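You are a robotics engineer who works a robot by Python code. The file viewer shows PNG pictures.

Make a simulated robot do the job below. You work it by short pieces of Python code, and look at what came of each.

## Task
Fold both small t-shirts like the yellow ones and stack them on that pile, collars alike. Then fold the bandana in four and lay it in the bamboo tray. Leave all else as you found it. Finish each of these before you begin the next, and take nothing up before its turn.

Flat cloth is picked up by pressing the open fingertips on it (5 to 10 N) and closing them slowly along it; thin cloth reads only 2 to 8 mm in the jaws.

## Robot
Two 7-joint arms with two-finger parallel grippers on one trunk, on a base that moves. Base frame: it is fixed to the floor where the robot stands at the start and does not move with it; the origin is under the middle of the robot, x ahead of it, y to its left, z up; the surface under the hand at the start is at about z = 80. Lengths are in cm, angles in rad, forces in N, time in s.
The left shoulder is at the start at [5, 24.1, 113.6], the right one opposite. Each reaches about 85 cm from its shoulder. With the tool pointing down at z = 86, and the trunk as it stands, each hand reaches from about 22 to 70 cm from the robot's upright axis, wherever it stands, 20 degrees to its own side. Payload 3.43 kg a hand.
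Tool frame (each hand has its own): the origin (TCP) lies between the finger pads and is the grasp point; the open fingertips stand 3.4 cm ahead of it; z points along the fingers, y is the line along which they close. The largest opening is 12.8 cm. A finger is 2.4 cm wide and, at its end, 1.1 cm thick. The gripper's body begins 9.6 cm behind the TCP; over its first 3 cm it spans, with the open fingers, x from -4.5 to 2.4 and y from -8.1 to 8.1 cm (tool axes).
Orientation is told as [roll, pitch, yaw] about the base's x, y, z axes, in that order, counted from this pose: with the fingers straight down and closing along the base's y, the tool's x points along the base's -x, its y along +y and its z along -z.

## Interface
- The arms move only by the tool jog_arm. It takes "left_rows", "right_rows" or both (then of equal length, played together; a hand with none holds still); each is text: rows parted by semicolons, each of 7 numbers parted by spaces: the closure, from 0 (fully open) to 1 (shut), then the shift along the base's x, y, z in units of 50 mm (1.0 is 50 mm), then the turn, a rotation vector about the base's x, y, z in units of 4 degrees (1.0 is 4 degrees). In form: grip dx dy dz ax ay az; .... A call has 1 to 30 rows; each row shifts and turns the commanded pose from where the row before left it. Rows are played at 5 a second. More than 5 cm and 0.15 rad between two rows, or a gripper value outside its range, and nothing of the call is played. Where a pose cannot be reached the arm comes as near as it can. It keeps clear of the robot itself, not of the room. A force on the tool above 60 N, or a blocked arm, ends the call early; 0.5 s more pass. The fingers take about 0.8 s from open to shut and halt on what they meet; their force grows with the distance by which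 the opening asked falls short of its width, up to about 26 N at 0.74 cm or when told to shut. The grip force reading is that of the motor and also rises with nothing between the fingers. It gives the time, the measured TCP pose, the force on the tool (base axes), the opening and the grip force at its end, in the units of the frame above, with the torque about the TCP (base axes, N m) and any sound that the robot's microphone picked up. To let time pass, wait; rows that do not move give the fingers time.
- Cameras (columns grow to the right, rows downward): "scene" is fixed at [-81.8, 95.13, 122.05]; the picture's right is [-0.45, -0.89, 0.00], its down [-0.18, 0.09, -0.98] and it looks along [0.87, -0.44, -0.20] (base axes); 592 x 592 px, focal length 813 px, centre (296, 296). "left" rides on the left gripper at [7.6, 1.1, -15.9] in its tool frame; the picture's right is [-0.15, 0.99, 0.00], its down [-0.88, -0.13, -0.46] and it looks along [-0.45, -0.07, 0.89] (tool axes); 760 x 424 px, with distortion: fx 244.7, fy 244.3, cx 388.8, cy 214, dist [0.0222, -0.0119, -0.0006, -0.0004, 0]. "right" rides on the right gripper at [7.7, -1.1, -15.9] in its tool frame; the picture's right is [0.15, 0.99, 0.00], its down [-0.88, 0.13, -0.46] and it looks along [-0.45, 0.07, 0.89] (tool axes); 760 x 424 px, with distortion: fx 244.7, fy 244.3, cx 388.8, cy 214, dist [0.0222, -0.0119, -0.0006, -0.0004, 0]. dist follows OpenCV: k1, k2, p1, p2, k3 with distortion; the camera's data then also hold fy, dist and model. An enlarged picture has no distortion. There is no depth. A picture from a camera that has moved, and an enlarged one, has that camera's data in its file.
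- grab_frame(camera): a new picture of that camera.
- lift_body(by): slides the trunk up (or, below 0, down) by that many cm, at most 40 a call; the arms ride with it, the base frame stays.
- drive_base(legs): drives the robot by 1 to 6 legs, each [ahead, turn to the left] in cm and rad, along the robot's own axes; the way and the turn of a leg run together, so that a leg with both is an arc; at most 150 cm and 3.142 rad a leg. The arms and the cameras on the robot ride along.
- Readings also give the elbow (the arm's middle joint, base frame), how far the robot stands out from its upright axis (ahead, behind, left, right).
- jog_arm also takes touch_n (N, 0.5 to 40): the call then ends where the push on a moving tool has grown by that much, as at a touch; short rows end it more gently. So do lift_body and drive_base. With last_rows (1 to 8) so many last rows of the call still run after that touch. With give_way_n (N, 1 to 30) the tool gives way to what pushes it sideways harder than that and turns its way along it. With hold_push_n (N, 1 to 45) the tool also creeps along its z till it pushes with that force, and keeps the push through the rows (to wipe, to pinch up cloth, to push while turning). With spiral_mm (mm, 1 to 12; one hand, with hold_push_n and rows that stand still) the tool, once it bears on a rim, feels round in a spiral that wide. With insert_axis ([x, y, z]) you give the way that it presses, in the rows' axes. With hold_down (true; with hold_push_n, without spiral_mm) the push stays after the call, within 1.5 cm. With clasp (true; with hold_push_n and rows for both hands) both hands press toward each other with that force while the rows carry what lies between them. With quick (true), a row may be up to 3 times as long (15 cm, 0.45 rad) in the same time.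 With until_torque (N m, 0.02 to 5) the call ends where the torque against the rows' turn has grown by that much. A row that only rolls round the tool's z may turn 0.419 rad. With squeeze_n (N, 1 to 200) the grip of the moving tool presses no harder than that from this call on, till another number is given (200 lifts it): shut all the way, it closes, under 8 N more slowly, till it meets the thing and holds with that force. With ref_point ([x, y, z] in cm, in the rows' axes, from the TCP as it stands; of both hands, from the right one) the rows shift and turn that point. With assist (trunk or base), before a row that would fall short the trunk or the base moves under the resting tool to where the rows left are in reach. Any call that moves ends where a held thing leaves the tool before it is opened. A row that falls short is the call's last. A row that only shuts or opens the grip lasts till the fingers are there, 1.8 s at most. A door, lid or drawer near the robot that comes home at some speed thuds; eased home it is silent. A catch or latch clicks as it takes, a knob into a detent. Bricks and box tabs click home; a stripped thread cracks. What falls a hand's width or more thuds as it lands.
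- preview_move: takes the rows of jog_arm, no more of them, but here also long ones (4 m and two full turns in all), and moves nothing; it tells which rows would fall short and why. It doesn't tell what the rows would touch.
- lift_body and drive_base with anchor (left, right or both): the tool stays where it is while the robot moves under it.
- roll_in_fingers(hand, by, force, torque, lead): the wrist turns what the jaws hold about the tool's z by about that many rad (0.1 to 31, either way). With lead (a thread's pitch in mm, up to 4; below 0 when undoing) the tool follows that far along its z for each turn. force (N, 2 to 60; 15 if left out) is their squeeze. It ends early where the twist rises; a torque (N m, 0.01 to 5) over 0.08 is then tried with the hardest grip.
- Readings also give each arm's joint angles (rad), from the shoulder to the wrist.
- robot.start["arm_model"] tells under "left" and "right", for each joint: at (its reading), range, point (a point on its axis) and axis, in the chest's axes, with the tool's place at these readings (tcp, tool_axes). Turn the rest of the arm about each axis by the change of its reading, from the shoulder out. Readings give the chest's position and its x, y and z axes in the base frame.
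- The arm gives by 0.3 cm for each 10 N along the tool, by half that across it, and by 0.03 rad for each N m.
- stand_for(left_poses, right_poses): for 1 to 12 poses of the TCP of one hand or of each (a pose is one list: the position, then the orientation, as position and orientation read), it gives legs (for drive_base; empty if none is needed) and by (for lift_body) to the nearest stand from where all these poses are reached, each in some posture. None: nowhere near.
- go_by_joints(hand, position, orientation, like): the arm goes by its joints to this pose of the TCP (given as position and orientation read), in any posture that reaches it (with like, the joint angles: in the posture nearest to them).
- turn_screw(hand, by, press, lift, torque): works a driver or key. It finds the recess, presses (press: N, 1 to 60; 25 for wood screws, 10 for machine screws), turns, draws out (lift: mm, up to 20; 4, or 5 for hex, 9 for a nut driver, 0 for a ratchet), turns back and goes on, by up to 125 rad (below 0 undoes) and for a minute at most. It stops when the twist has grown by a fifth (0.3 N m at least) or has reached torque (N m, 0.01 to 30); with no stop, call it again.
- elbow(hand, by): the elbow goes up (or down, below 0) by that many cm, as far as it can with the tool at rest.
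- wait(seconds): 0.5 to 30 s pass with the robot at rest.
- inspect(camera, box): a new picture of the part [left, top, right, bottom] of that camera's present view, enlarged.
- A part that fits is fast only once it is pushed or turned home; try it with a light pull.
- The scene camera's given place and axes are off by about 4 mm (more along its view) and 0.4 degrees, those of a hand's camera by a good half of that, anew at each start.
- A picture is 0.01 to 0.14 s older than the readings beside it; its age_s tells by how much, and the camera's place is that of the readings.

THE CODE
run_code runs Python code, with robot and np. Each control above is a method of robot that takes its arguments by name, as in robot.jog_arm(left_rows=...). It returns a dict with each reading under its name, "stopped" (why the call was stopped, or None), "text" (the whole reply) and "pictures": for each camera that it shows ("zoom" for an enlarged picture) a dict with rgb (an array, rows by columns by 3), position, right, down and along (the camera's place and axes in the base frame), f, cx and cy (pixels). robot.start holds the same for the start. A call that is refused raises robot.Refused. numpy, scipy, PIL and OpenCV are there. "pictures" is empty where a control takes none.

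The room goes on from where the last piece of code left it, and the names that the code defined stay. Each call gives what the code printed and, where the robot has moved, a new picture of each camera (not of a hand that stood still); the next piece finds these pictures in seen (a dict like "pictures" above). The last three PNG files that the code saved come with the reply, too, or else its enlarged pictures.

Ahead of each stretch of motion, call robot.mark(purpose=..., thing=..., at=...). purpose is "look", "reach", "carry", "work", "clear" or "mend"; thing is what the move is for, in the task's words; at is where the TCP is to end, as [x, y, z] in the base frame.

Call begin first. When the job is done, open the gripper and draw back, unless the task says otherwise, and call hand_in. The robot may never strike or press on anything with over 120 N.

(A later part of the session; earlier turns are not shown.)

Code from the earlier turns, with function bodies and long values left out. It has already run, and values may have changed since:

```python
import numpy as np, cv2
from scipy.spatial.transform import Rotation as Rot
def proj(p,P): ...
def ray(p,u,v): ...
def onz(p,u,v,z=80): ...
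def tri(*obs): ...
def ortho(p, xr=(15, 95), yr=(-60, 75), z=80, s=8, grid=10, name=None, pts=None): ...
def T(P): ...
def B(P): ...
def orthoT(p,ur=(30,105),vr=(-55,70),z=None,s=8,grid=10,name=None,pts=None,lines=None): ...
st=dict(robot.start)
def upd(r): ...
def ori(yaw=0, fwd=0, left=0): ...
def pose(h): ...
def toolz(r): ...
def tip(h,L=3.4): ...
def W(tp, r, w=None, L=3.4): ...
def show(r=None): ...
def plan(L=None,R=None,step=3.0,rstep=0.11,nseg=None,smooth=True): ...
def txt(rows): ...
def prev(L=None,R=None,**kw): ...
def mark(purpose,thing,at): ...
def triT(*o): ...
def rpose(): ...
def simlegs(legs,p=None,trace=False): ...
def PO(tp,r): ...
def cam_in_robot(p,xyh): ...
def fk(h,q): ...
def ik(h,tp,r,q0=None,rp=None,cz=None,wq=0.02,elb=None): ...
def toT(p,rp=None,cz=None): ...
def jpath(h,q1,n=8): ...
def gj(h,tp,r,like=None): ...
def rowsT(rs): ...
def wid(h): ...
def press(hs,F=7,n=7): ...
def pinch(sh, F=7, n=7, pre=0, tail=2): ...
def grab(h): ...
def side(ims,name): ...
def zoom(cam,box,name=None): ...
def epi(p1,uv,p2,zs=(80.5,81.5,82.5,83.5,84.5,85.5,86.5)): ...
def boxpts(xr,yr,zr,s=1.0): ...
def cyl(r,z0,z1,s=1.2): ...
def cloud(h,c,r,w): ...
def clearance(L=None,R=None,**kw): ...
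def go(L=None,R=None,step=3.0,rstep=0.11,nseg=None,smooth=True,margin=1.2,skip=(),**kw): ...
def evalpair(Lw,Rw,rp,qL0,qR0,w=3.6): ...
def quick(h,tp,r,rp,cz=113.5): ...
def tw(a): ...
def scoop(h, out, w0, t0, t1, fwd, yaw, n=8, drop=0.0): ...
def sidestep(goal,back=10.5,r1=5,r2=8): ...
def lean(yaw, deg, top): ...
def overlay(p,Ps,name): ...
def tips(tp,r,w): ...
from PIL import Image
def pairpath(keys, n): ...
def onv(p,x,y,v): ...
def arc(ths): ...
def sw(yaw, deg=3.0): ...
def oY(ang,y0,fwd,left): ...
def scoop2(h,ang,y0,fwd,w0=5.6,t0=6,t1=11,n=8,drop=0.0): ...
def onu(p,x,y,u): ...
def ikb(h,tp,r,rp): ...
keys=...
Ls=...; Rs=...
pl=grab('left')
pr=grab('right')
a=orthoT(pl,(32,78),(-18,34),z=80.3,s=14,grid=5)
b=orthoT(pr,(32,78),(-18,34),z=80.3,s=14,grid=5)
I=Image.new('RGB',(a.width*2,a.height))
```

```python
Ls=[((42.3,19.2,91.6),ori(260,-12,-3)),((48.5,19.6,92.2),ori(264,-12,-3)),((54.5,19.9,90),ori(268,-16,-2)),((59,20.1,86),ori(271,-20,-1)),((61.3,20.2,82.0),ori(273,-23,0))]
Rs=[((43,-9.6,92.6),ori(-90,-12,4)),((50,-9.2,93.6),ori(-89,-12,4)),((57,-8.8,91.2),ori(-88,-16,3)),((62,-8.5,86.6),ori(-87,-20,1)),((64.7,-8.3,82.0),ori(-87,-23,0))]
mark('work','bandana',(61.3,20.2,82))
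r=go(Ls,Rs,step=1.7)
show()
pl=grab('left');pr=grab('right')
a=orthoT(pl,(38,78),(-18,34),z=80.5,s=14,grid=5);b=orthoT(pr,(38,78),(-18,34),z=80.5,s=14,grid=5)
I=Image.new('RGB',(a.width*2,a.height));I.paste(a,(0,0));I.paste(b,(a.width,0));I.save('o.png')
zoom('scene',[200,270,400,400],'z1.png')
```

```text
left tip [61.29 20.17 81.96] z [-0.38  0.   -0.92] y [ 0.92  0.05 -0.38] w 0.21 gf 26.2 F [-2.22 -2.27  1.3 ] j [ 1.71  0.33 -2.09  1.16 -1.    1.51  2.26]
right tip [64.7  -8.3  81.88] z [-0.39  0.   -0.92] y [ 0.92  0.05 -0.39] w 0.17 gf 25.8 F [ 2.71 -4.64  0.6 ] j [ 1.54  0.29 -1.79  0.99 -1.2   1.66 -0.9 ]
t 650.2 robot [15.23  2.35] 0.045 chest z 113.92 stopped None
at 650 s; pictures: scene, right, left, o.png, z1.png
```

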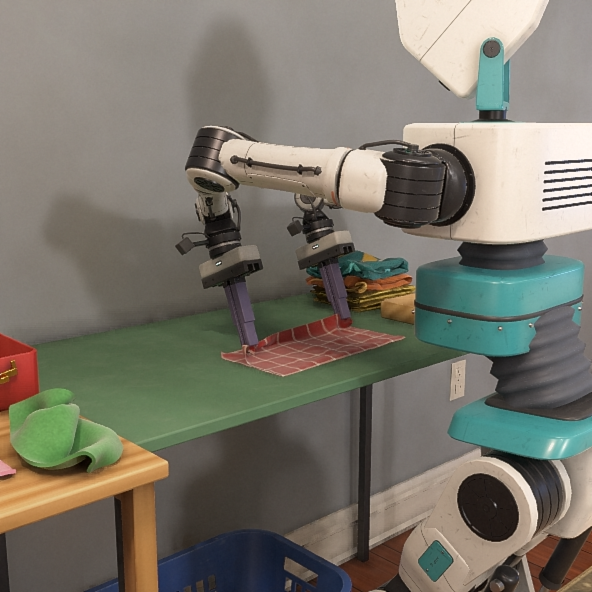

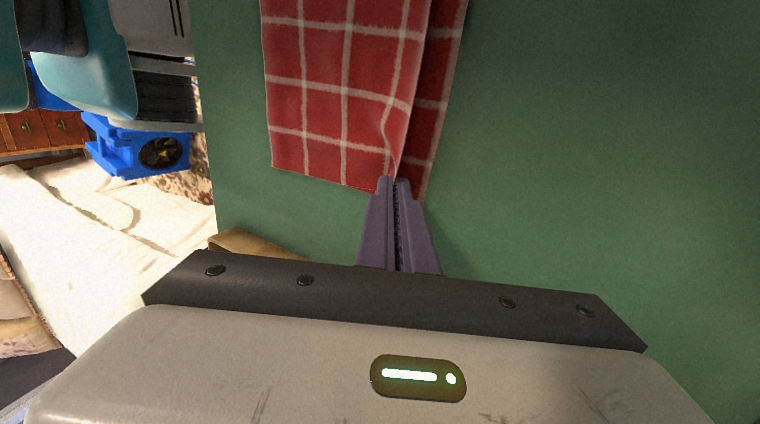

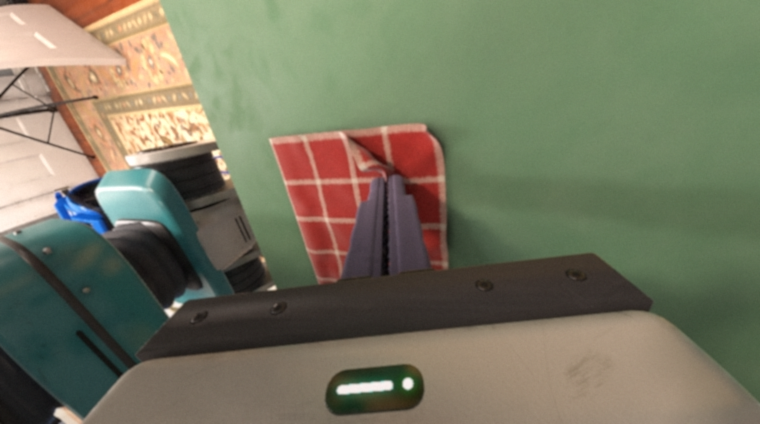

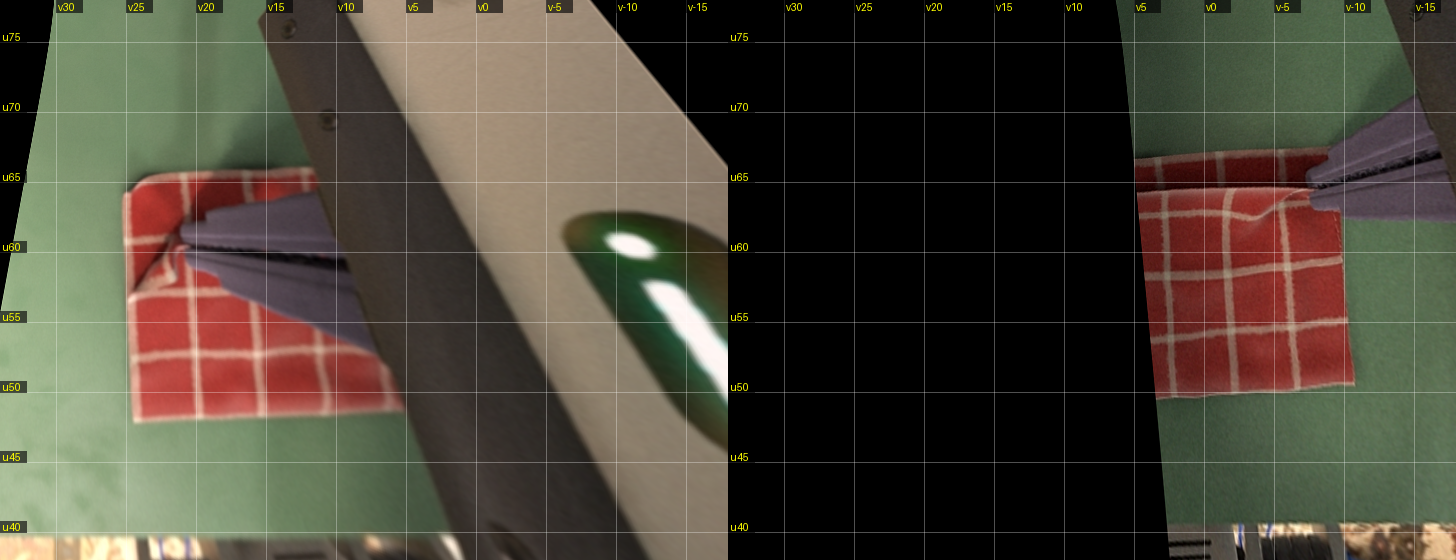

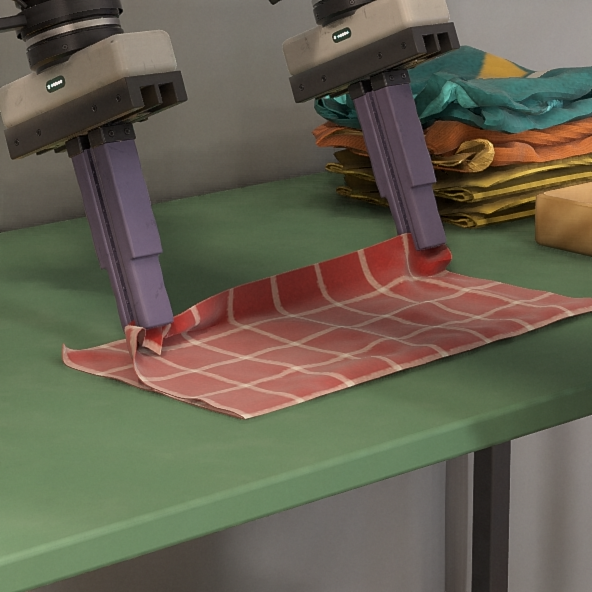

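```python
mark('clear','bandana',(64,23,92))
Ls=[((61.7,20.2,81.9),ori(273,-23,0),1.0),((62.3,20.4,81.8),ori(272,-22,0),1.8),((64.0,21.3,81.5),ori(268,-16,0),1.8),((66.3,22.8,81.3),ori(264,-8,0),1.8),((68,24,83),ori(256,-3,0),1.8)]
Rs=[((65.1,-8.3,81.9),ori(-87,-23,0),1.0),((65.7,-8.3,81.8),ori(-87,-22,0),1.8),((67.3,-8.4,81.5),ori(-87,-16,0),1.8),((69.3,-8.6,81.4),ori(-87,-8,0),1.8),((70.5,-8.6,83.2),ori(-82,-3,0),1.8)]
r=go(Ls,Rs,step=0.9,rstep=0.09,smooth=False)
show()
zoom('scene',[200,270,420,400],'z1.png')
```

```text
left tip [68.02 23.97 83.03] z [-0.05  0.   -1.  ] y [ 0.97 -0.24 -0.05] w 1.81 gf 0.1 F [-1.18 -2.99 -0.8 ] j [ 1.8   0.48 -2.08  1.34 -1.23  1.27  2.02]
right tip [70.49 -8.6  83.17] z [-0.06  0.   -1.  ] y [ 0.99  0.14 -0.06] w 1.76 gf 0.0 F [ 1.41 -4.47 -0.7 ] j [ 1.63  0.39 -1.81  1.23 -1.4   1.42 -0.85]
t 653.2 robot [15.23  2.35] 0.045 chest z 113.91 stopped None
at 653 s; pictures: scene, right, left, z1.png
```

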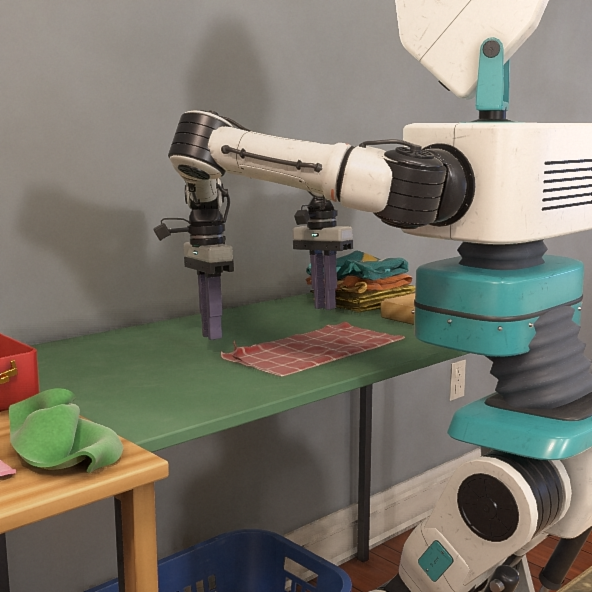

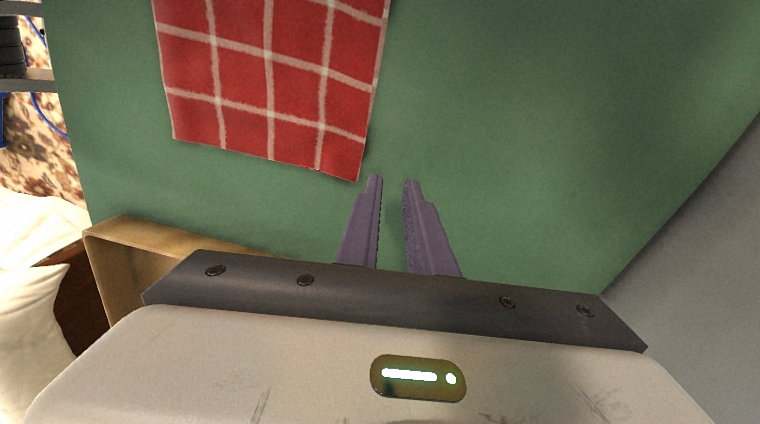

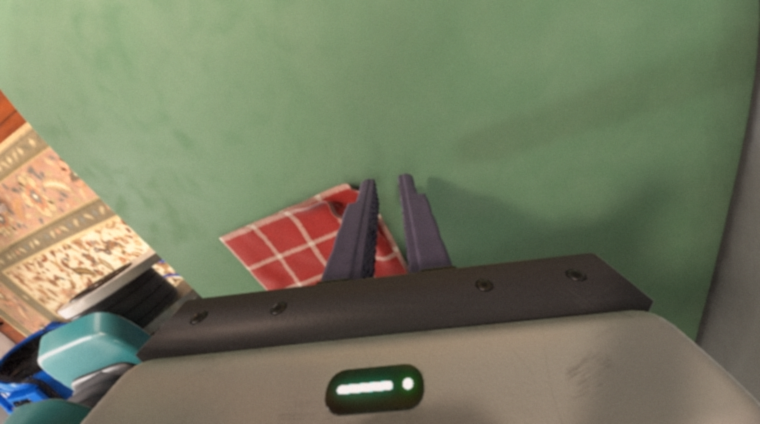

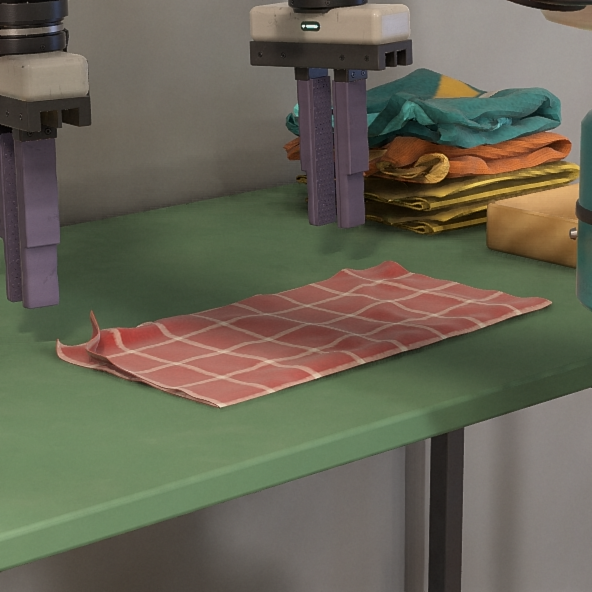

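```python
z1=zoom('scene',[205,315,305,385],'z1.png');z2=zoom('left',[210,160,420,300],'z2.png')
pl=grab('left');pr=grab('right');sc=grab('scene')
a=orthoT(pl,(42,74),(-16,32),z=80.4,s=14,grid=5);b=orthoT(pr,(42,74),(-16,32),z=80.4,s=14,grid=5)
I=Image.new('RGB',(a.width*2,a.height));I.paste(a,(0,0));I.paste(b,(a.width,0));I.save('o.png')
```

```text
at 653 s; pictures: z1.png, z2.png, o.png
```

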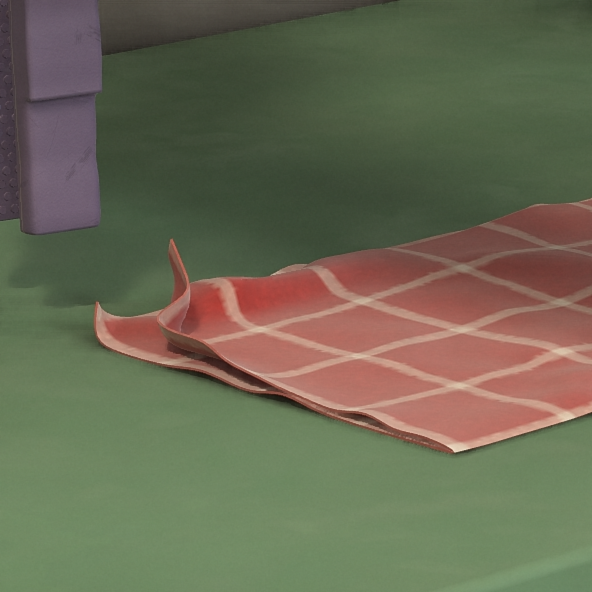

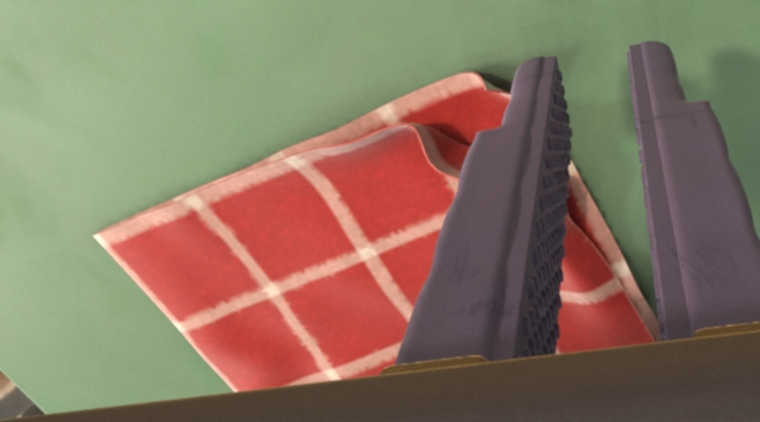

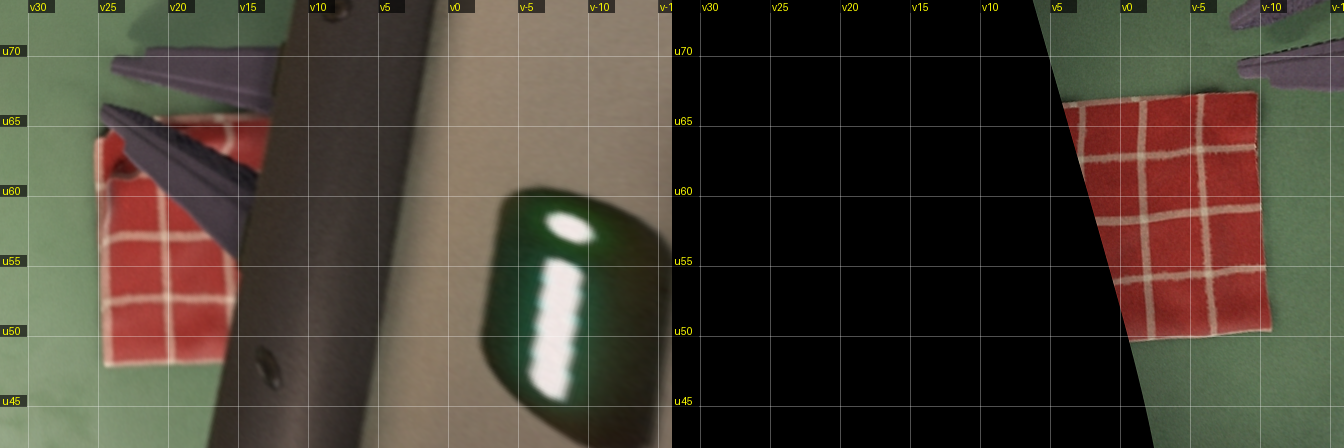

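```python
def rotP(tp,r,a,c=None):
    c=rpose()[:2] if c is None else c
    Q=Rot.from_euler('z',a);p=Q.apply(np.array(tp,float)-[c[0],c[1],0])+[c[0],c[1],0]
    return p,Q*r
qL=np.array(st['left_joint angles']);qR=np.array(st['right_joint angles'])
for hd in (0.1,0.15,0.2,0.25):
    rp=(15.2,2.35,hd)
    a=ikb('left',(63.3,22,80.4),ori(183.5,-3,0),rp);b=ikb('right',(50.2,21.7,80.4),ori(3.5,6,0),rp)
    a2=ikb('left',(64,9,94),ori(183.5,-3,0),rp);b2=ikb('right',(51,8.5,94),ori(3.5,6,0),rp)
    print(hd,a[1],b[0].round(2),b[1],'top',a2[0].round(2),a2[1],b2[1])
for hd in (0.045,-0.05,-0.15,-0.25):
    rp=(15.2,2.35,hd)
    a=ikb('left',(65,-5.5,82),ori(183.5,-3,20),rp);b=ikb('right',(52,-6.2,82),ori(3.5,6,20),rp)
    a3=ikb('left',(65,-7.5,80.5),ori(183.5,-3,5),rp)
    a2=ikb('left',(64,9,94),ori(183.5,-3,8),rp);b2=ikb('right',(51,8.5,94),ori(3.5,6,8),rp)
    print(hd,a[0].round(2),a[1],b[1],'regrip',a3[0].round(2),a3[1],'top',a2[1],b2[0].round(2),b2[1])
from scipy.spatial import cKDTree
for lf,rf,sp in ((0,0,13),(-3,6,13),(-3,6,12),(0,8,13)):
    A=cloud('left',np.array([50+sp,22,80.4])-3.4*toolz(ori(180,lf,0)),ori(180,lf,0),4);Bc=cloud('right',np.array([50,22,80.4])-3.4*toolz(ori(0,rf,0)),ori(0,rf,0),4)
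    print(lf,rf,sp,cKDTree(A[0]).query(Bc[0])[0].min().round(1),(cKDTree(A[1]).query(Bc[1])[0].min()-11).round(1),(cKDTree(A[0]).query(Bc[1])[0].min()-5.5).round(1))
```

```text
0.1 0.0 [ 1.6  -0.3  -1.82  1.36 -1.59  1.35 -1.43] 0.0 top [ 2.27 -0.11 -2.49  1.28 -0.44  1.16  0.69] 0.0 0.0
0.15 0.0 [ 1.6  -0.24 -1.82  1.41 -1.6   1.35 -1.39] 0.0 top [ 2.23 -0.14 -2.43  1.2  -0.48  1.2   0.69] 0.0 0.0
0.2 0.0 [ 1.61 -0.18 -1.82  1.46 -1.61  1.35 -1.35] 0.0 top [ 2.18 -0.18 -2.38  1.13 -0.52  1.25  0.69] 0.0 0.0
0.25 0.0 [ 1.61 -0.12 -1.82  1.51 -1.62  1.35 -1.3 ] 0.0 top [ 2.14 -0.23 -2.32  1.05 -0.57  1.29  0.68] 0.0 0.0
0.045 [ 1.44 -0.38 -1.57  0.73 -1.82  1.72  1.11] 3.19 0.0 regrip [ 1.43 -0.38 -1.57  0.63 -1.7   1.57  1.04] 0.6 top 0.0 [ 1.85  0.22 -1.62  1.92 -1.43  1.37 -1.46] 0.0
-0.05 [ 1.44 -0.38 -1.57  0.6  -1.82  1.78  1.09] 1.14 0.0 regrip [ 1.75 -0.37 -2.34  0.77 -0.81  1.28  1.02] 0.0 top 0.0 [ 1.84  0.12 -1.6   1.84 -1.43  1.37 -1.53] 0.0
-0.15 [ 1.71 -0.38 -2.35  0.67 -0.94  1.54  1.09] 0.0 0.0 regrip [ 1.87 -0.27 -2.49  0.98 -0.65  1.14  1.05] 0.0 top 0.0 [ 1.84  0.02 -1.59  1.75 -1.42  1.37 -1.61] 0.0
-0.25 [ 1.84 -0.28 -2.5   0.9  -0.76  1.4   1.14] 0.0 0.0 regrip [ 1.95 -0.17 -2.55  1.15 -0.62  1.05  1.09] 0.0 top 0.0 [ 1.83 -0.09 -1.58  1.67 -1.41  1.37 -1.69] 0.0
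0 0 13 1.4 -1.1 1.7
-3 6 13 5.4 1.8 5.9
-3 6 12 4.4 1.3 4.9
0 8 13 5.0 1.8 5.5
at 653 s; pictures: none, as the robot has not moved
```

```python
def backP(tp,r,legs):
    # pose now that lands on (tp,r) after the legs
    p0=rpose();p1=simlegs(legs);Q=Rot.from_euler('z',p0[2]-p1[2])
    return Q.apply(np.array(tp,float)-[p1[0],p1[1],0])+[p0[0],p0[1],0],Q*r
legs=[[2.3,0.125]]
pL,rL=backP((60.5,21.7,86),ori(183.5,-3,0),legs);pR,rR=backP((47.8,21.6,86),ori(3.5,7,0),legs)
print(pL.round(1),pR.round(1),simlegs(legs))
Ls=[((67,23,87),ori(238,-3,0),2.5),((63.5,19.5,88.5),ori(205,-3,0),3.5),(pL,rL,4.0)]
Rs=[((65,-5,87),ori(-62,0,0),2.5),((53,5,88.5),ori(-28,4,0),3.5),(pR,rR,4.0)]
mark('reach','bandana',(60.5,21.7,86))
r=go(Ls,Rs,step=2.6,rstep=0.12)
upd(robot.drive_base(legs=legs));show()
pl=grab('left');pr=grab('right')
a=orthoT(pl,(42,74),(0,32),z=80.4,s=20,grid=5);b=orthoT(pr,(42,74),(0,32),z=80.4,s=20,grid=5)
I=Image.new('RGB',(a.width*2,a.height));I.paste(a,(0,0));I.paste(b,(a.width,0));I.save('o.png')
z1=zoom('scene',[205,290,325,390],'z1.png')
```

```text
[60.3 15.9 86. ] [47.6 17.4 86. ] [17.51  2.59  0.17]
clearance {'hands': (2.7, 11), 'arms': (2.4, 15)}
left tip [60.52 21.78 85.99] z [-0.05  0.   -1.  ] y [ 0.07 -1.   -0.01] w 4.09 gf 0.0 F [ 0.64 -3.52  0.3 ] j [ 1.83  0.47 -1.95  1.68 -1.32  1.33  1.02]
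right tip [47.8  21.63 86.03] z [ 0.12  0.   -0.99] y [-0.06  1.   -0.  ] w 3.89 gf 0.1 F [-0.65 -1.16 -0.4 ] j [ 1.74 -0.23 -1.74  1.61 -1.52  1.41 -1.21]
t 658.2 robot [17.74  2.88] 0.175 chest z 113.9 stopped None
at 658 s; pictures: scene, right, left, o.png, z1.png
```

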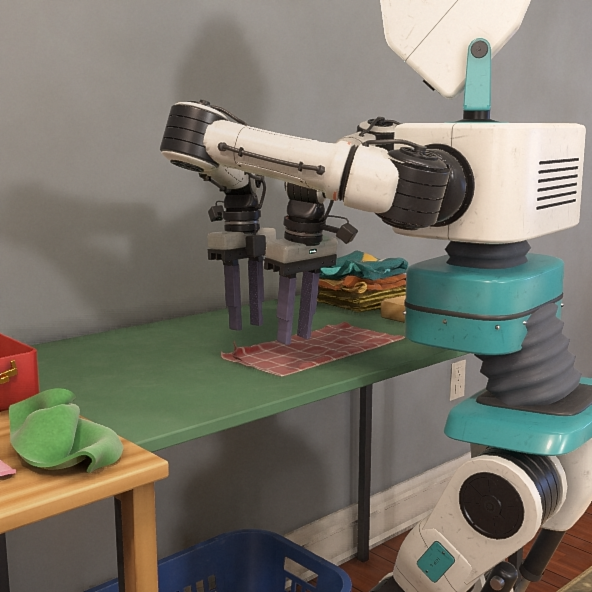

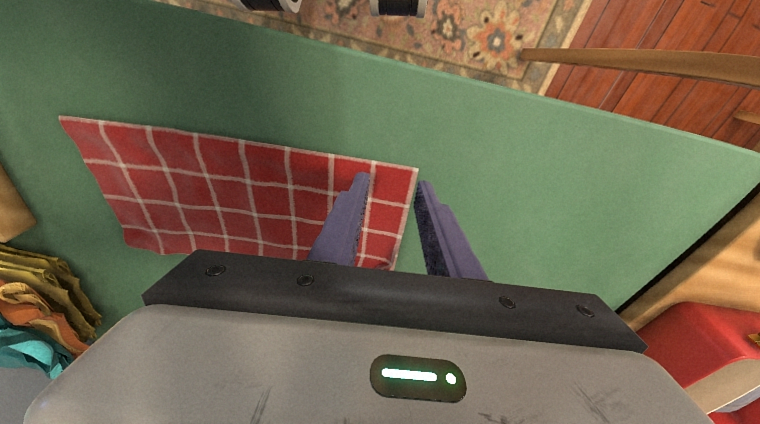

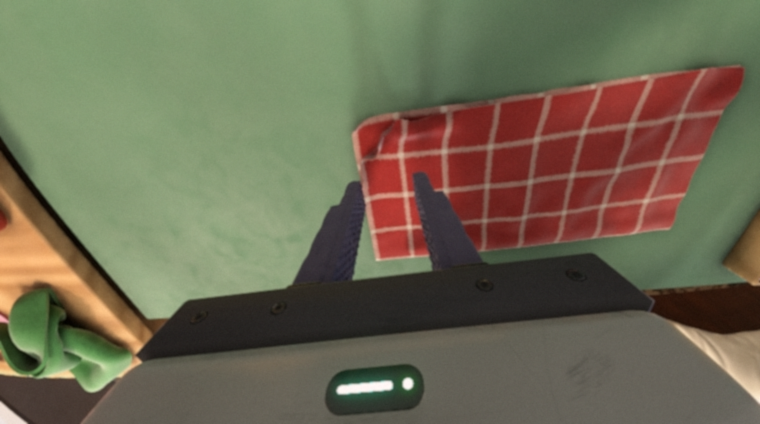

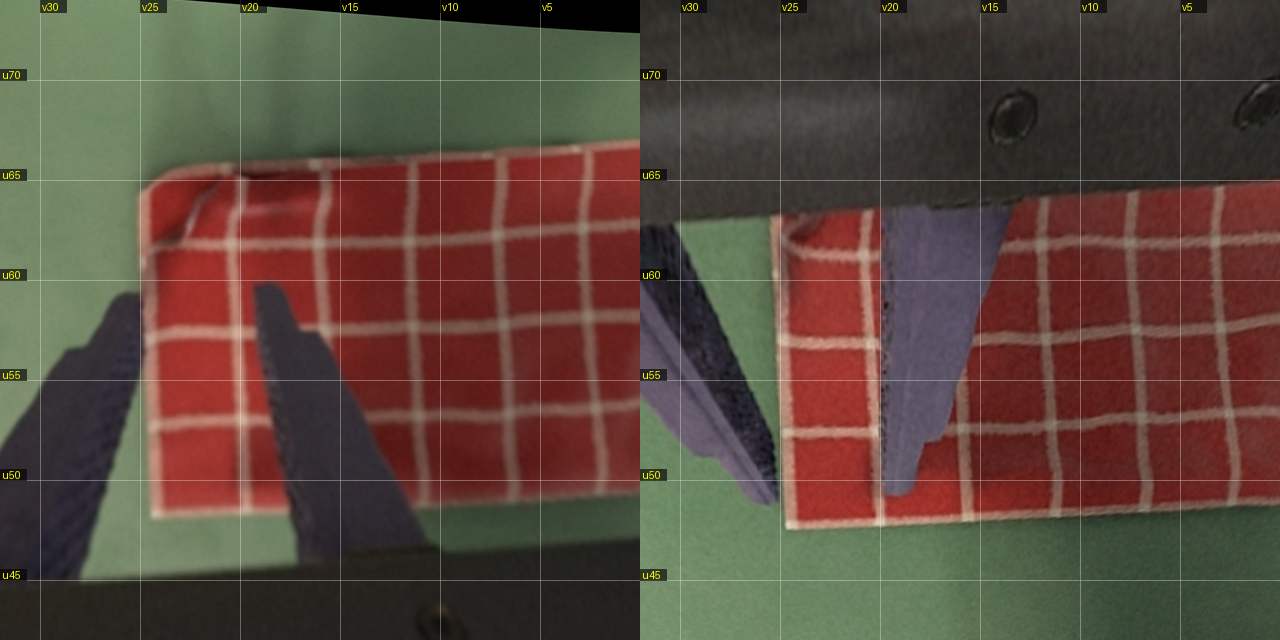

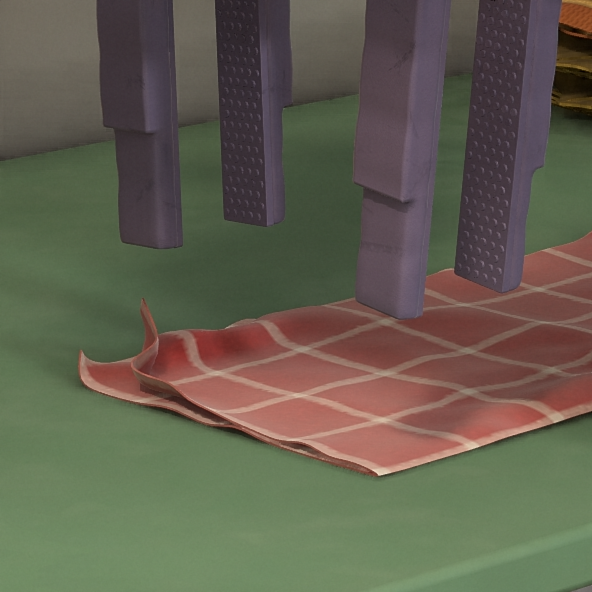

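```python
mark('reach','bandana',(63.4,21.6,80.5))
Ls=[((60.3,20.2,82.0),ori(183,-3,0),3.7),((61.8,20.9,81.4),ori(183,-3,0),3.7),((63.4,21.5,80.9),ori(183,-3,0),3.7)]
Rs=[((47.8,21.5,83.0),ori(3,5,0),3.7),((48.9,21.5,81.8),ori(3,4,0),3.7),((49.9,21.5,80.9),ori(3,4,0),3.7)]
r=go(Ls,Rs,step=1.2,margin=0.3)
press(['left','right'],F=8,n=6);show()
z1=zoom('scene',[205,300,315,390],'z1.png')
```

```text
clearance {'arms': (0.9, 5)}
left tip [63.42 21.47 80.2 ] z [-0.05 -0.   -1.  ] y [ 0.06 -1.   -0.  ] w 3.7 gf 0.0 F [-1.21 -2.36  8.3 ] j [ 1.7   0.39 -1.97  1.51 -1.38  1.26  0.94]
right tip [49.92 21.53 80.19] z [ 0.07  0.01 -1.  ] y [-0.05  1.    0.  ] w 3.55 gf 0.1 F [-0.09 -2.47  8.7 ] j [ 1.62 -0.2  -1.83  1.51 -1.57  1.32 -1.31]
t 662.1 robot [17.75  2.89] 0.175 chest z 113.91 stopped None
at 662 s; pictures: scene, right, left, z1.png
```

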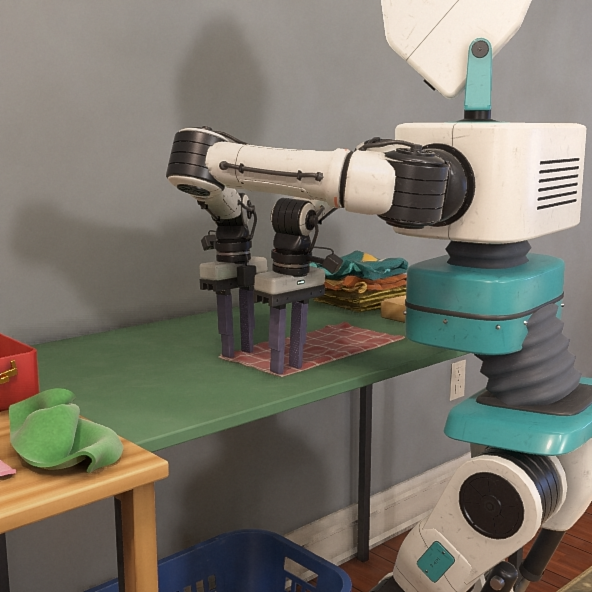

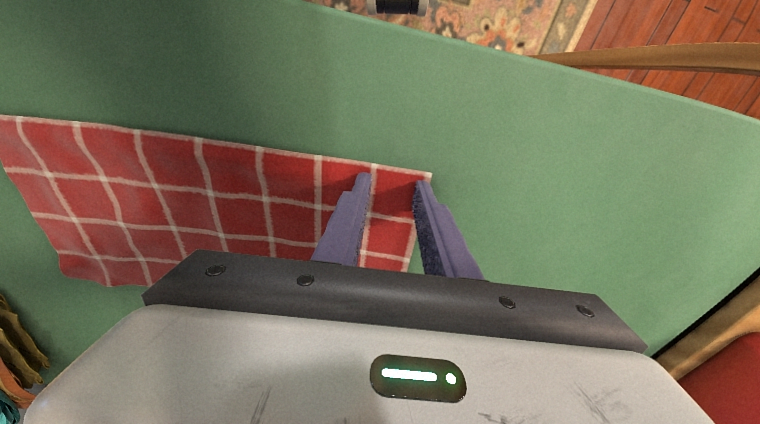

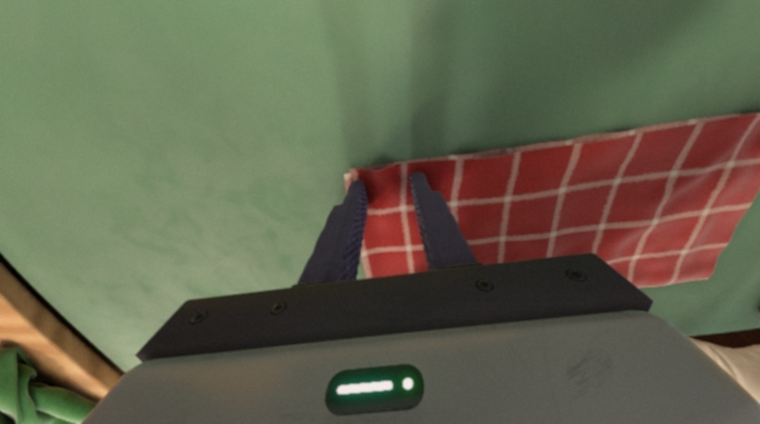

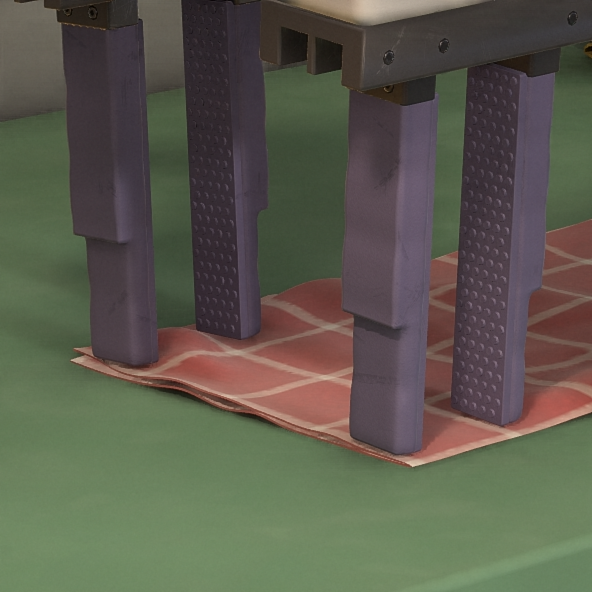

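```python
mark('work','bandana',(63.4,21.5,80.3))
pinch({'left':(0,0),'right':(0,0)},F=8,n=8);show()
z1=zoom('scene',[205,300,315,390],'z1.png');z2=zoom('left',[320,130,460,230],'z2.png');z3=zoom('right',[325,130,465,230],'z3.png')
```

```text
left tip [63.43 21.39 80.19] z [-0.04 -0.   -1.  ] y [ 0.05 -1.    0.  ] w 0.32 gf 25.3 F [-0.72 -4.27  8.1 ] j [ 1.7   0.39 -1.97  1.52 -1.39  1.25  0.94]
right tip [49.91 21.61 80.2 ] z [ 0.07  0.01 -1.  ] y [-0.05  1.    0.  ] w 0.29 gf 26.6 F [1.03 0.33 8.2 ] j [ 1.62 -0.2  -1.83  1.51 -1.58  1.32 -1.29]
t 666.7 robot [17.75  2.89] 0.175 chest z 113.9 stopped None
at 667 s; pictures: scene, right, left, z1.png, z2.png, z3.png
```

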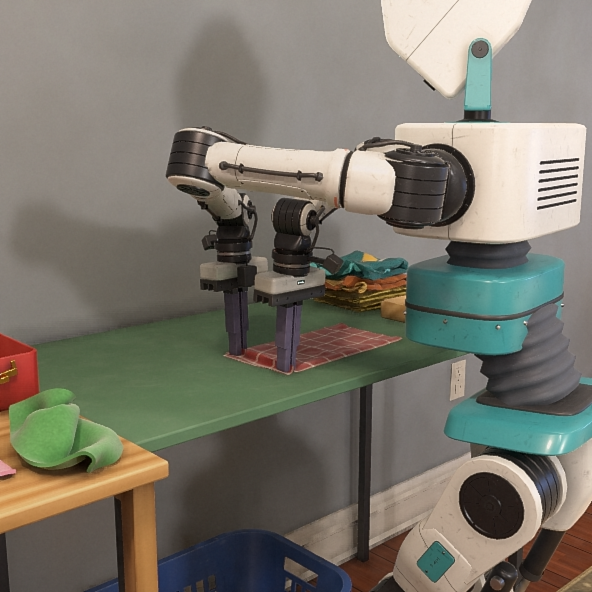

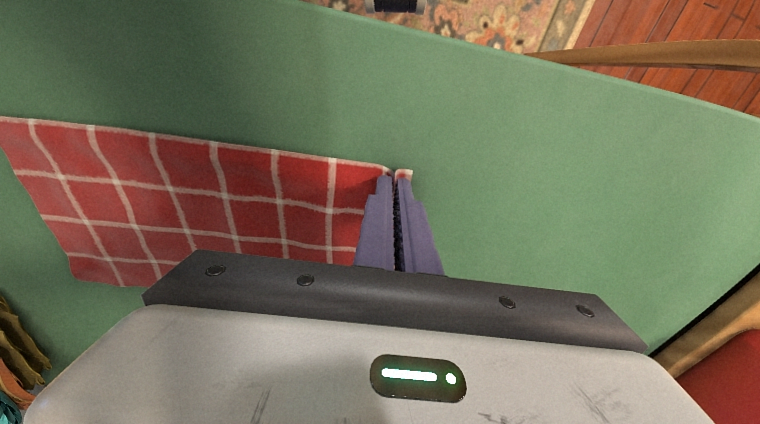

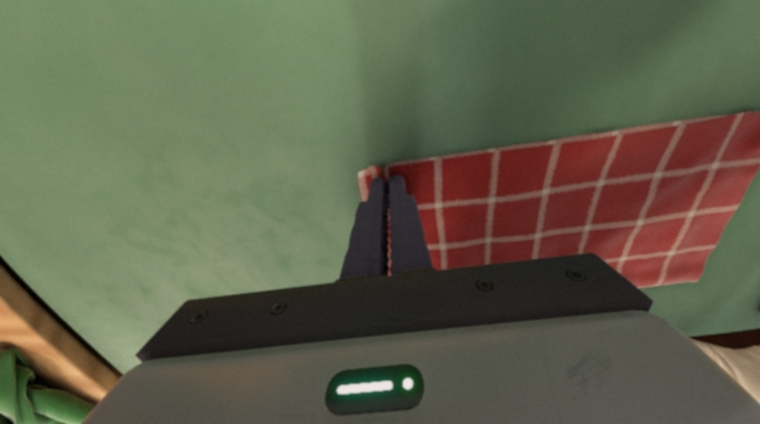

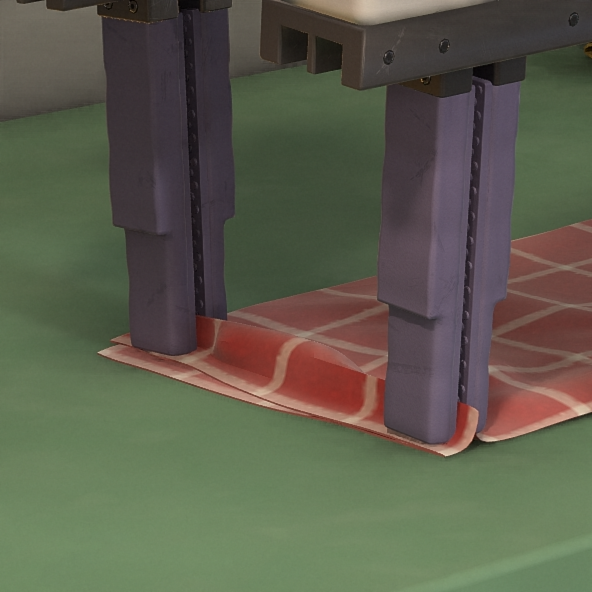

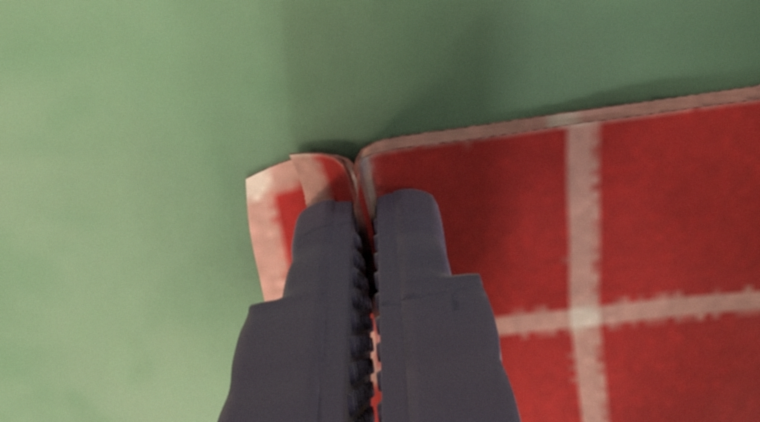

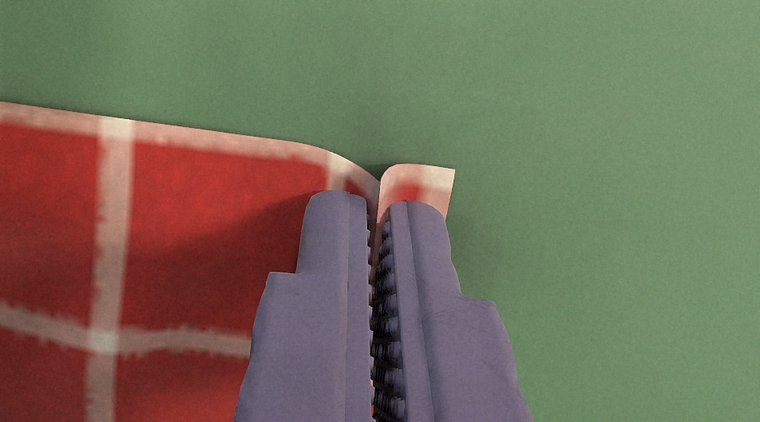

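```python
pl=seen['left'];pr=seen['right']
print('right end far',T(onz(pl,759,111,80.5)).round(1),'near',T(onz(pl,701,280,80.3)).round(1),T(onz(pr,72,278,80.5)).round(1))
keys=[(20.3,83.8,0),(16.5,88.8,3),(10,91.3,8)]
Ls=[((63.4+(21.4-v)*0.052,v,z),ori(183,-4,l)) for v,z,l in keys]
Rs=[((49.9+(21.4-v)*0.052,v+0.0,z),ori(3,5,l)) for v,z,l in keys]
mark('work','bandana',(64,10,91.3))
r=go(Ls,Rs,step=1.5,margin=0.3);show()
z1=zoom('scene',[230,260,410,390],'z1.png')
```

```text
right end far [67.4 -6.1 80.5] near [ 50.1 -10.6  80.3] [66.4 -9.3 80.5]
clearance {'arms': (1.4, 0)}
left tip [63.89 10.16 90.92] z [-0.08  0.14 -0.99] y [ 0.05 -0.99 -0.15] w 0.32 gf 26.7 F [-0.42 -2.9  -0.2 ] j [ 1.85 -0.02 -1.85  1.22 -1.22  1.57  1.06]
right tip [50.5   9.94 90.96] z [ 0.09  0.12 -0.99] y [-0.06  0.99  0.12] w 0.29 gf 26.0 F [ 0.78  0.19 -1.2 ] j [ 1.8   0.3  -1.65  2.08 -1.51  1.37 -1.24]
t 669.9 robot [17.75  2.89] 0.175 chest z 113.9 stopped None
at 670 s; pictures: scene, right, left, z1.png
```

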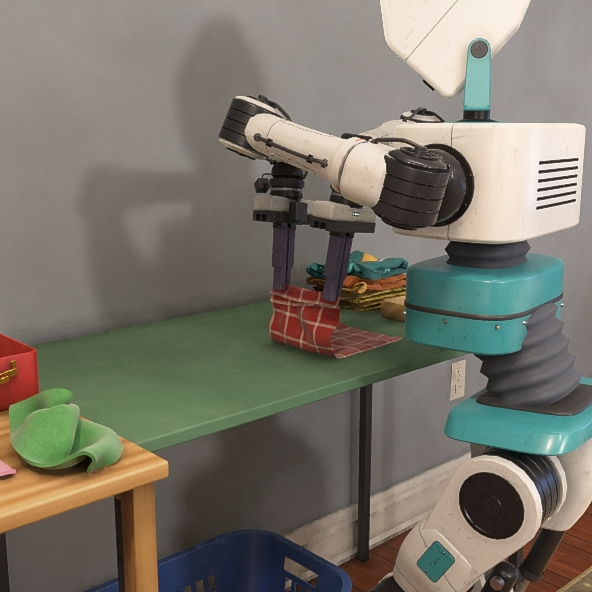

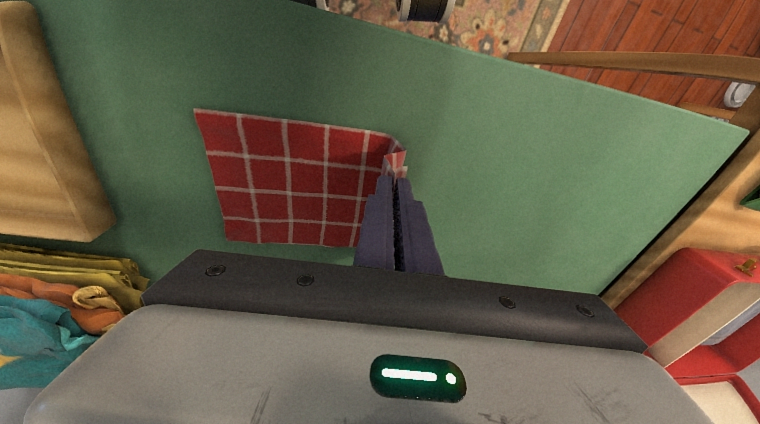

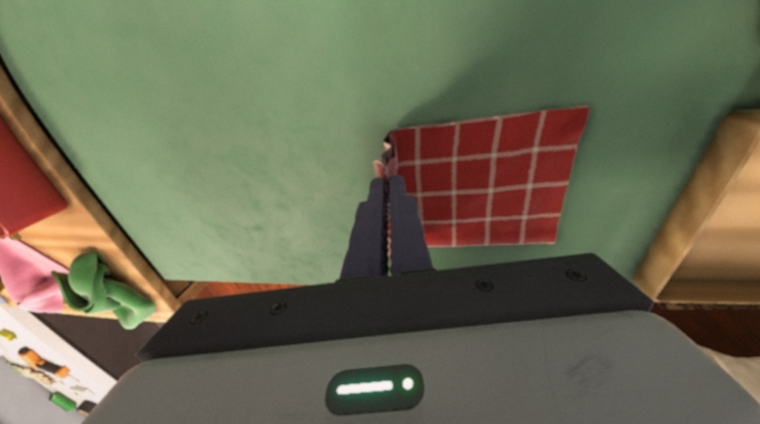

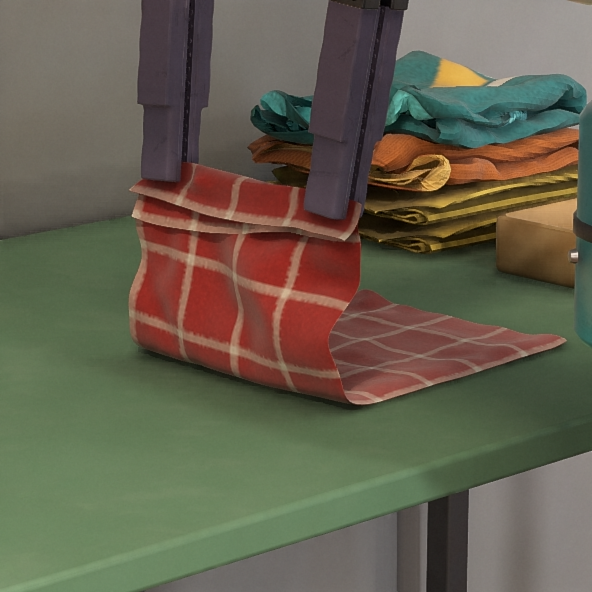

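```python
pl=seen['left'];pr=seen['right']
print('far',triT((pl,590,105),(pr,226,239)),'near',triT((pl,555,243),(pr,194,109)))
print(T(onz(pl,590,105,80.5)).round(1),T(onz(pr,226,239,80.5)).round(1),T(onz(pl,555,243,80.3)).round(1),T(onz(pr,194,109,80.3)).round(1))
qL=np.array(st['left_joint angles']);qR=np.array(st['right_joint angles'])
for hd in (-0.2,-0.28,-0.35):
    rp=(17.75,2.9,hd);o=[]
    for v,z,l in ((10,91,8),(-4.2,82,25),(-4.2,82,35),(-9,81,15)):
        a=ikb('left',(64.6,v,z),ori(183,-4,l),rp);b=ikb('right',(51.2,v,z),ori(3,5,l),rp);o.append((a[1],a[0][1].round(2),b[1],b[0][1].round(2)))
    print(hd,o)
mark('work','bandana',(64,10,91))
upd(robot.drive_base(legs=[[0,-0.46]],anchor='both'));show()
```

```text
far (array([67.35, -9.24, 79.61]), [0.13, 0.13]) near (array([49.8 , -9.97, 79.95]), [0.19, 0.19])
[67.5 -8.9 80.5] [66.5 -8.6 80.5] [ 50.  -10.   80.3] [49.7 -9.6 80.3]
-0.2 [(0.0, np.float64(0.46), 0.0, np.float64(-0.07)), (0.0, np.float64(-0.26), 0.0, np.float64(0.65)), (0.43, np.float64(-0.38), 0.0, np.float64(0.78)), (0.0, np.float64(-0.26), 0.0, np.float64(0.66))]
-0.28 [(0.0, np.float64(0.58), 0.0, np.float64(-0.15)), (0.0, np.float64(-0.14), 0.0, np.float64(0.55)), (0.0, np.float64(-0.31), 0.0, np.float64(0.68)), (0.0, np.float64(-0.13), 0.0, np.float64(0.56))]
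-0.35 [(0.0, np.float64(0.69), 0.0, np.float64(-0.22)), (0.0, np.float64(-0.04), 0.0, np.float64(0.47)), (0.0, np.float64(-0.19), 0.0, np.float64(0.59)), (0.0, np.float64(-0.03), 0.0, np.float64(0.47))]
left tip [63.89 10.45 90.84] z [-0.08  0.14 -0.99] y [ 0.05 -0.99 -0.15] w 0.32 gf 26.3 F [-2.44 -4.81  0.5 ] j [ 1.98  0.65 -1.98  1.8  -1.25  1.51  1.38]
right tip [50.51 10.12 90.92] z [ 0.08  0.13 -0.99] y [-0.06  0.99  0.12] w 0.29 gf 25.9 F [ 0.03  0.82 -1.2 ] j [ 1.75 -0.16 -1.59  1.7  -1.48  1.37 -1.61]
t 674.6 robot [17.65  3.04] -0.279 chest z 113.96 stopped None
at 675 s; pictures: scene, left
```

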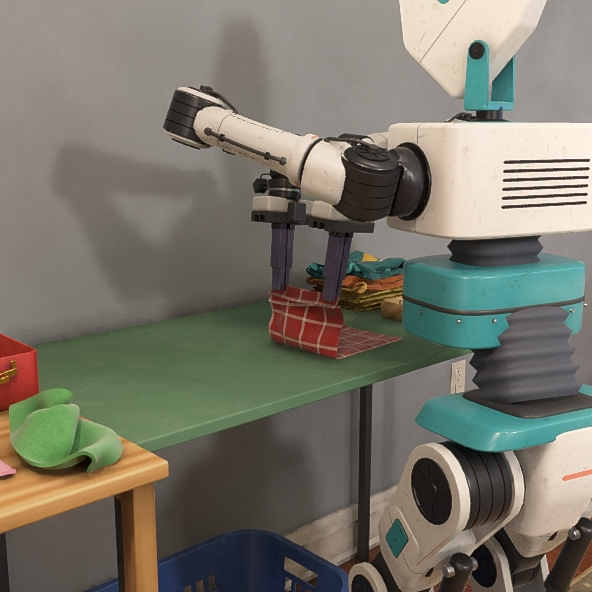

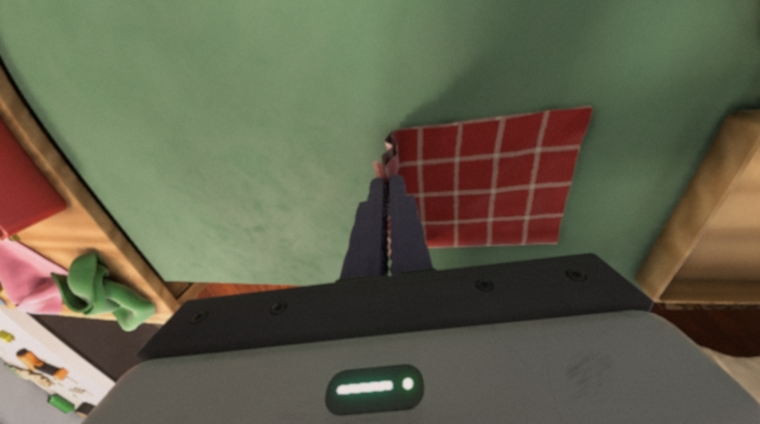

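```python
keys=[(3.5,89.8,15),(-1.3,86.2,23),(-4.2,82.0,28)]
Ls=[((63.9+(10-v)*0.066,v,z),ori(183,-4,l)) for v,z,l in keys]
Rs=[((50.5+(10-v)*0.072,v-0.7*(10-v)/14,z),ori(3,5,l)) for v,z,l in keys]
mark('work','bandana',(64.8,-4.2,82))
r=go(Ls,Rs,step=1.5,margin=0.3);show()
pl=grab('left');pr=grab('right')
a=orthoT(pl,(42,74),(-17,15),z=80.6,s=20,grid=5);b=orthoT(pr,(42,74),(-17,15),z=80.6,s=20,grid=5)
I=Image.new('RGB',(a.width*2,a.height));I.paste(a,(0,0));I.paste(b,(a.width,0));I.save('o.png')
z1=zoom('scene',[285,280,415,380],'z1.png')
```

```text
clearance {'r-tray': (3.6, 13)}
left tip [64.82 -4.17 81.99] z [-0.06  0.47 -0.88] y [ 0.04 -0.88 -0.47] w 0.32 gf 26.1 F [-2.03 -1.6  -0.1 ] j [ 1.65 -0.16 -2.07  0.93 -1.26  1.71  1.34]
right tip [51.46 -4.86 81.97] z [ 0.08  0.46 -0.88] y [-0.07  0.89  0.46] w 0.29 gf 26.1 F [0.04 0.51 0.3 ] j [ 1.41  0.61 -1.68  2.07 -1.67  0.98 -2.03]
t 678.1 robot [17.65  3.04] -0.279 chest z 113.96 stopped None
at 678 s; pictures: scene, right, left, o.png, z1.png
```

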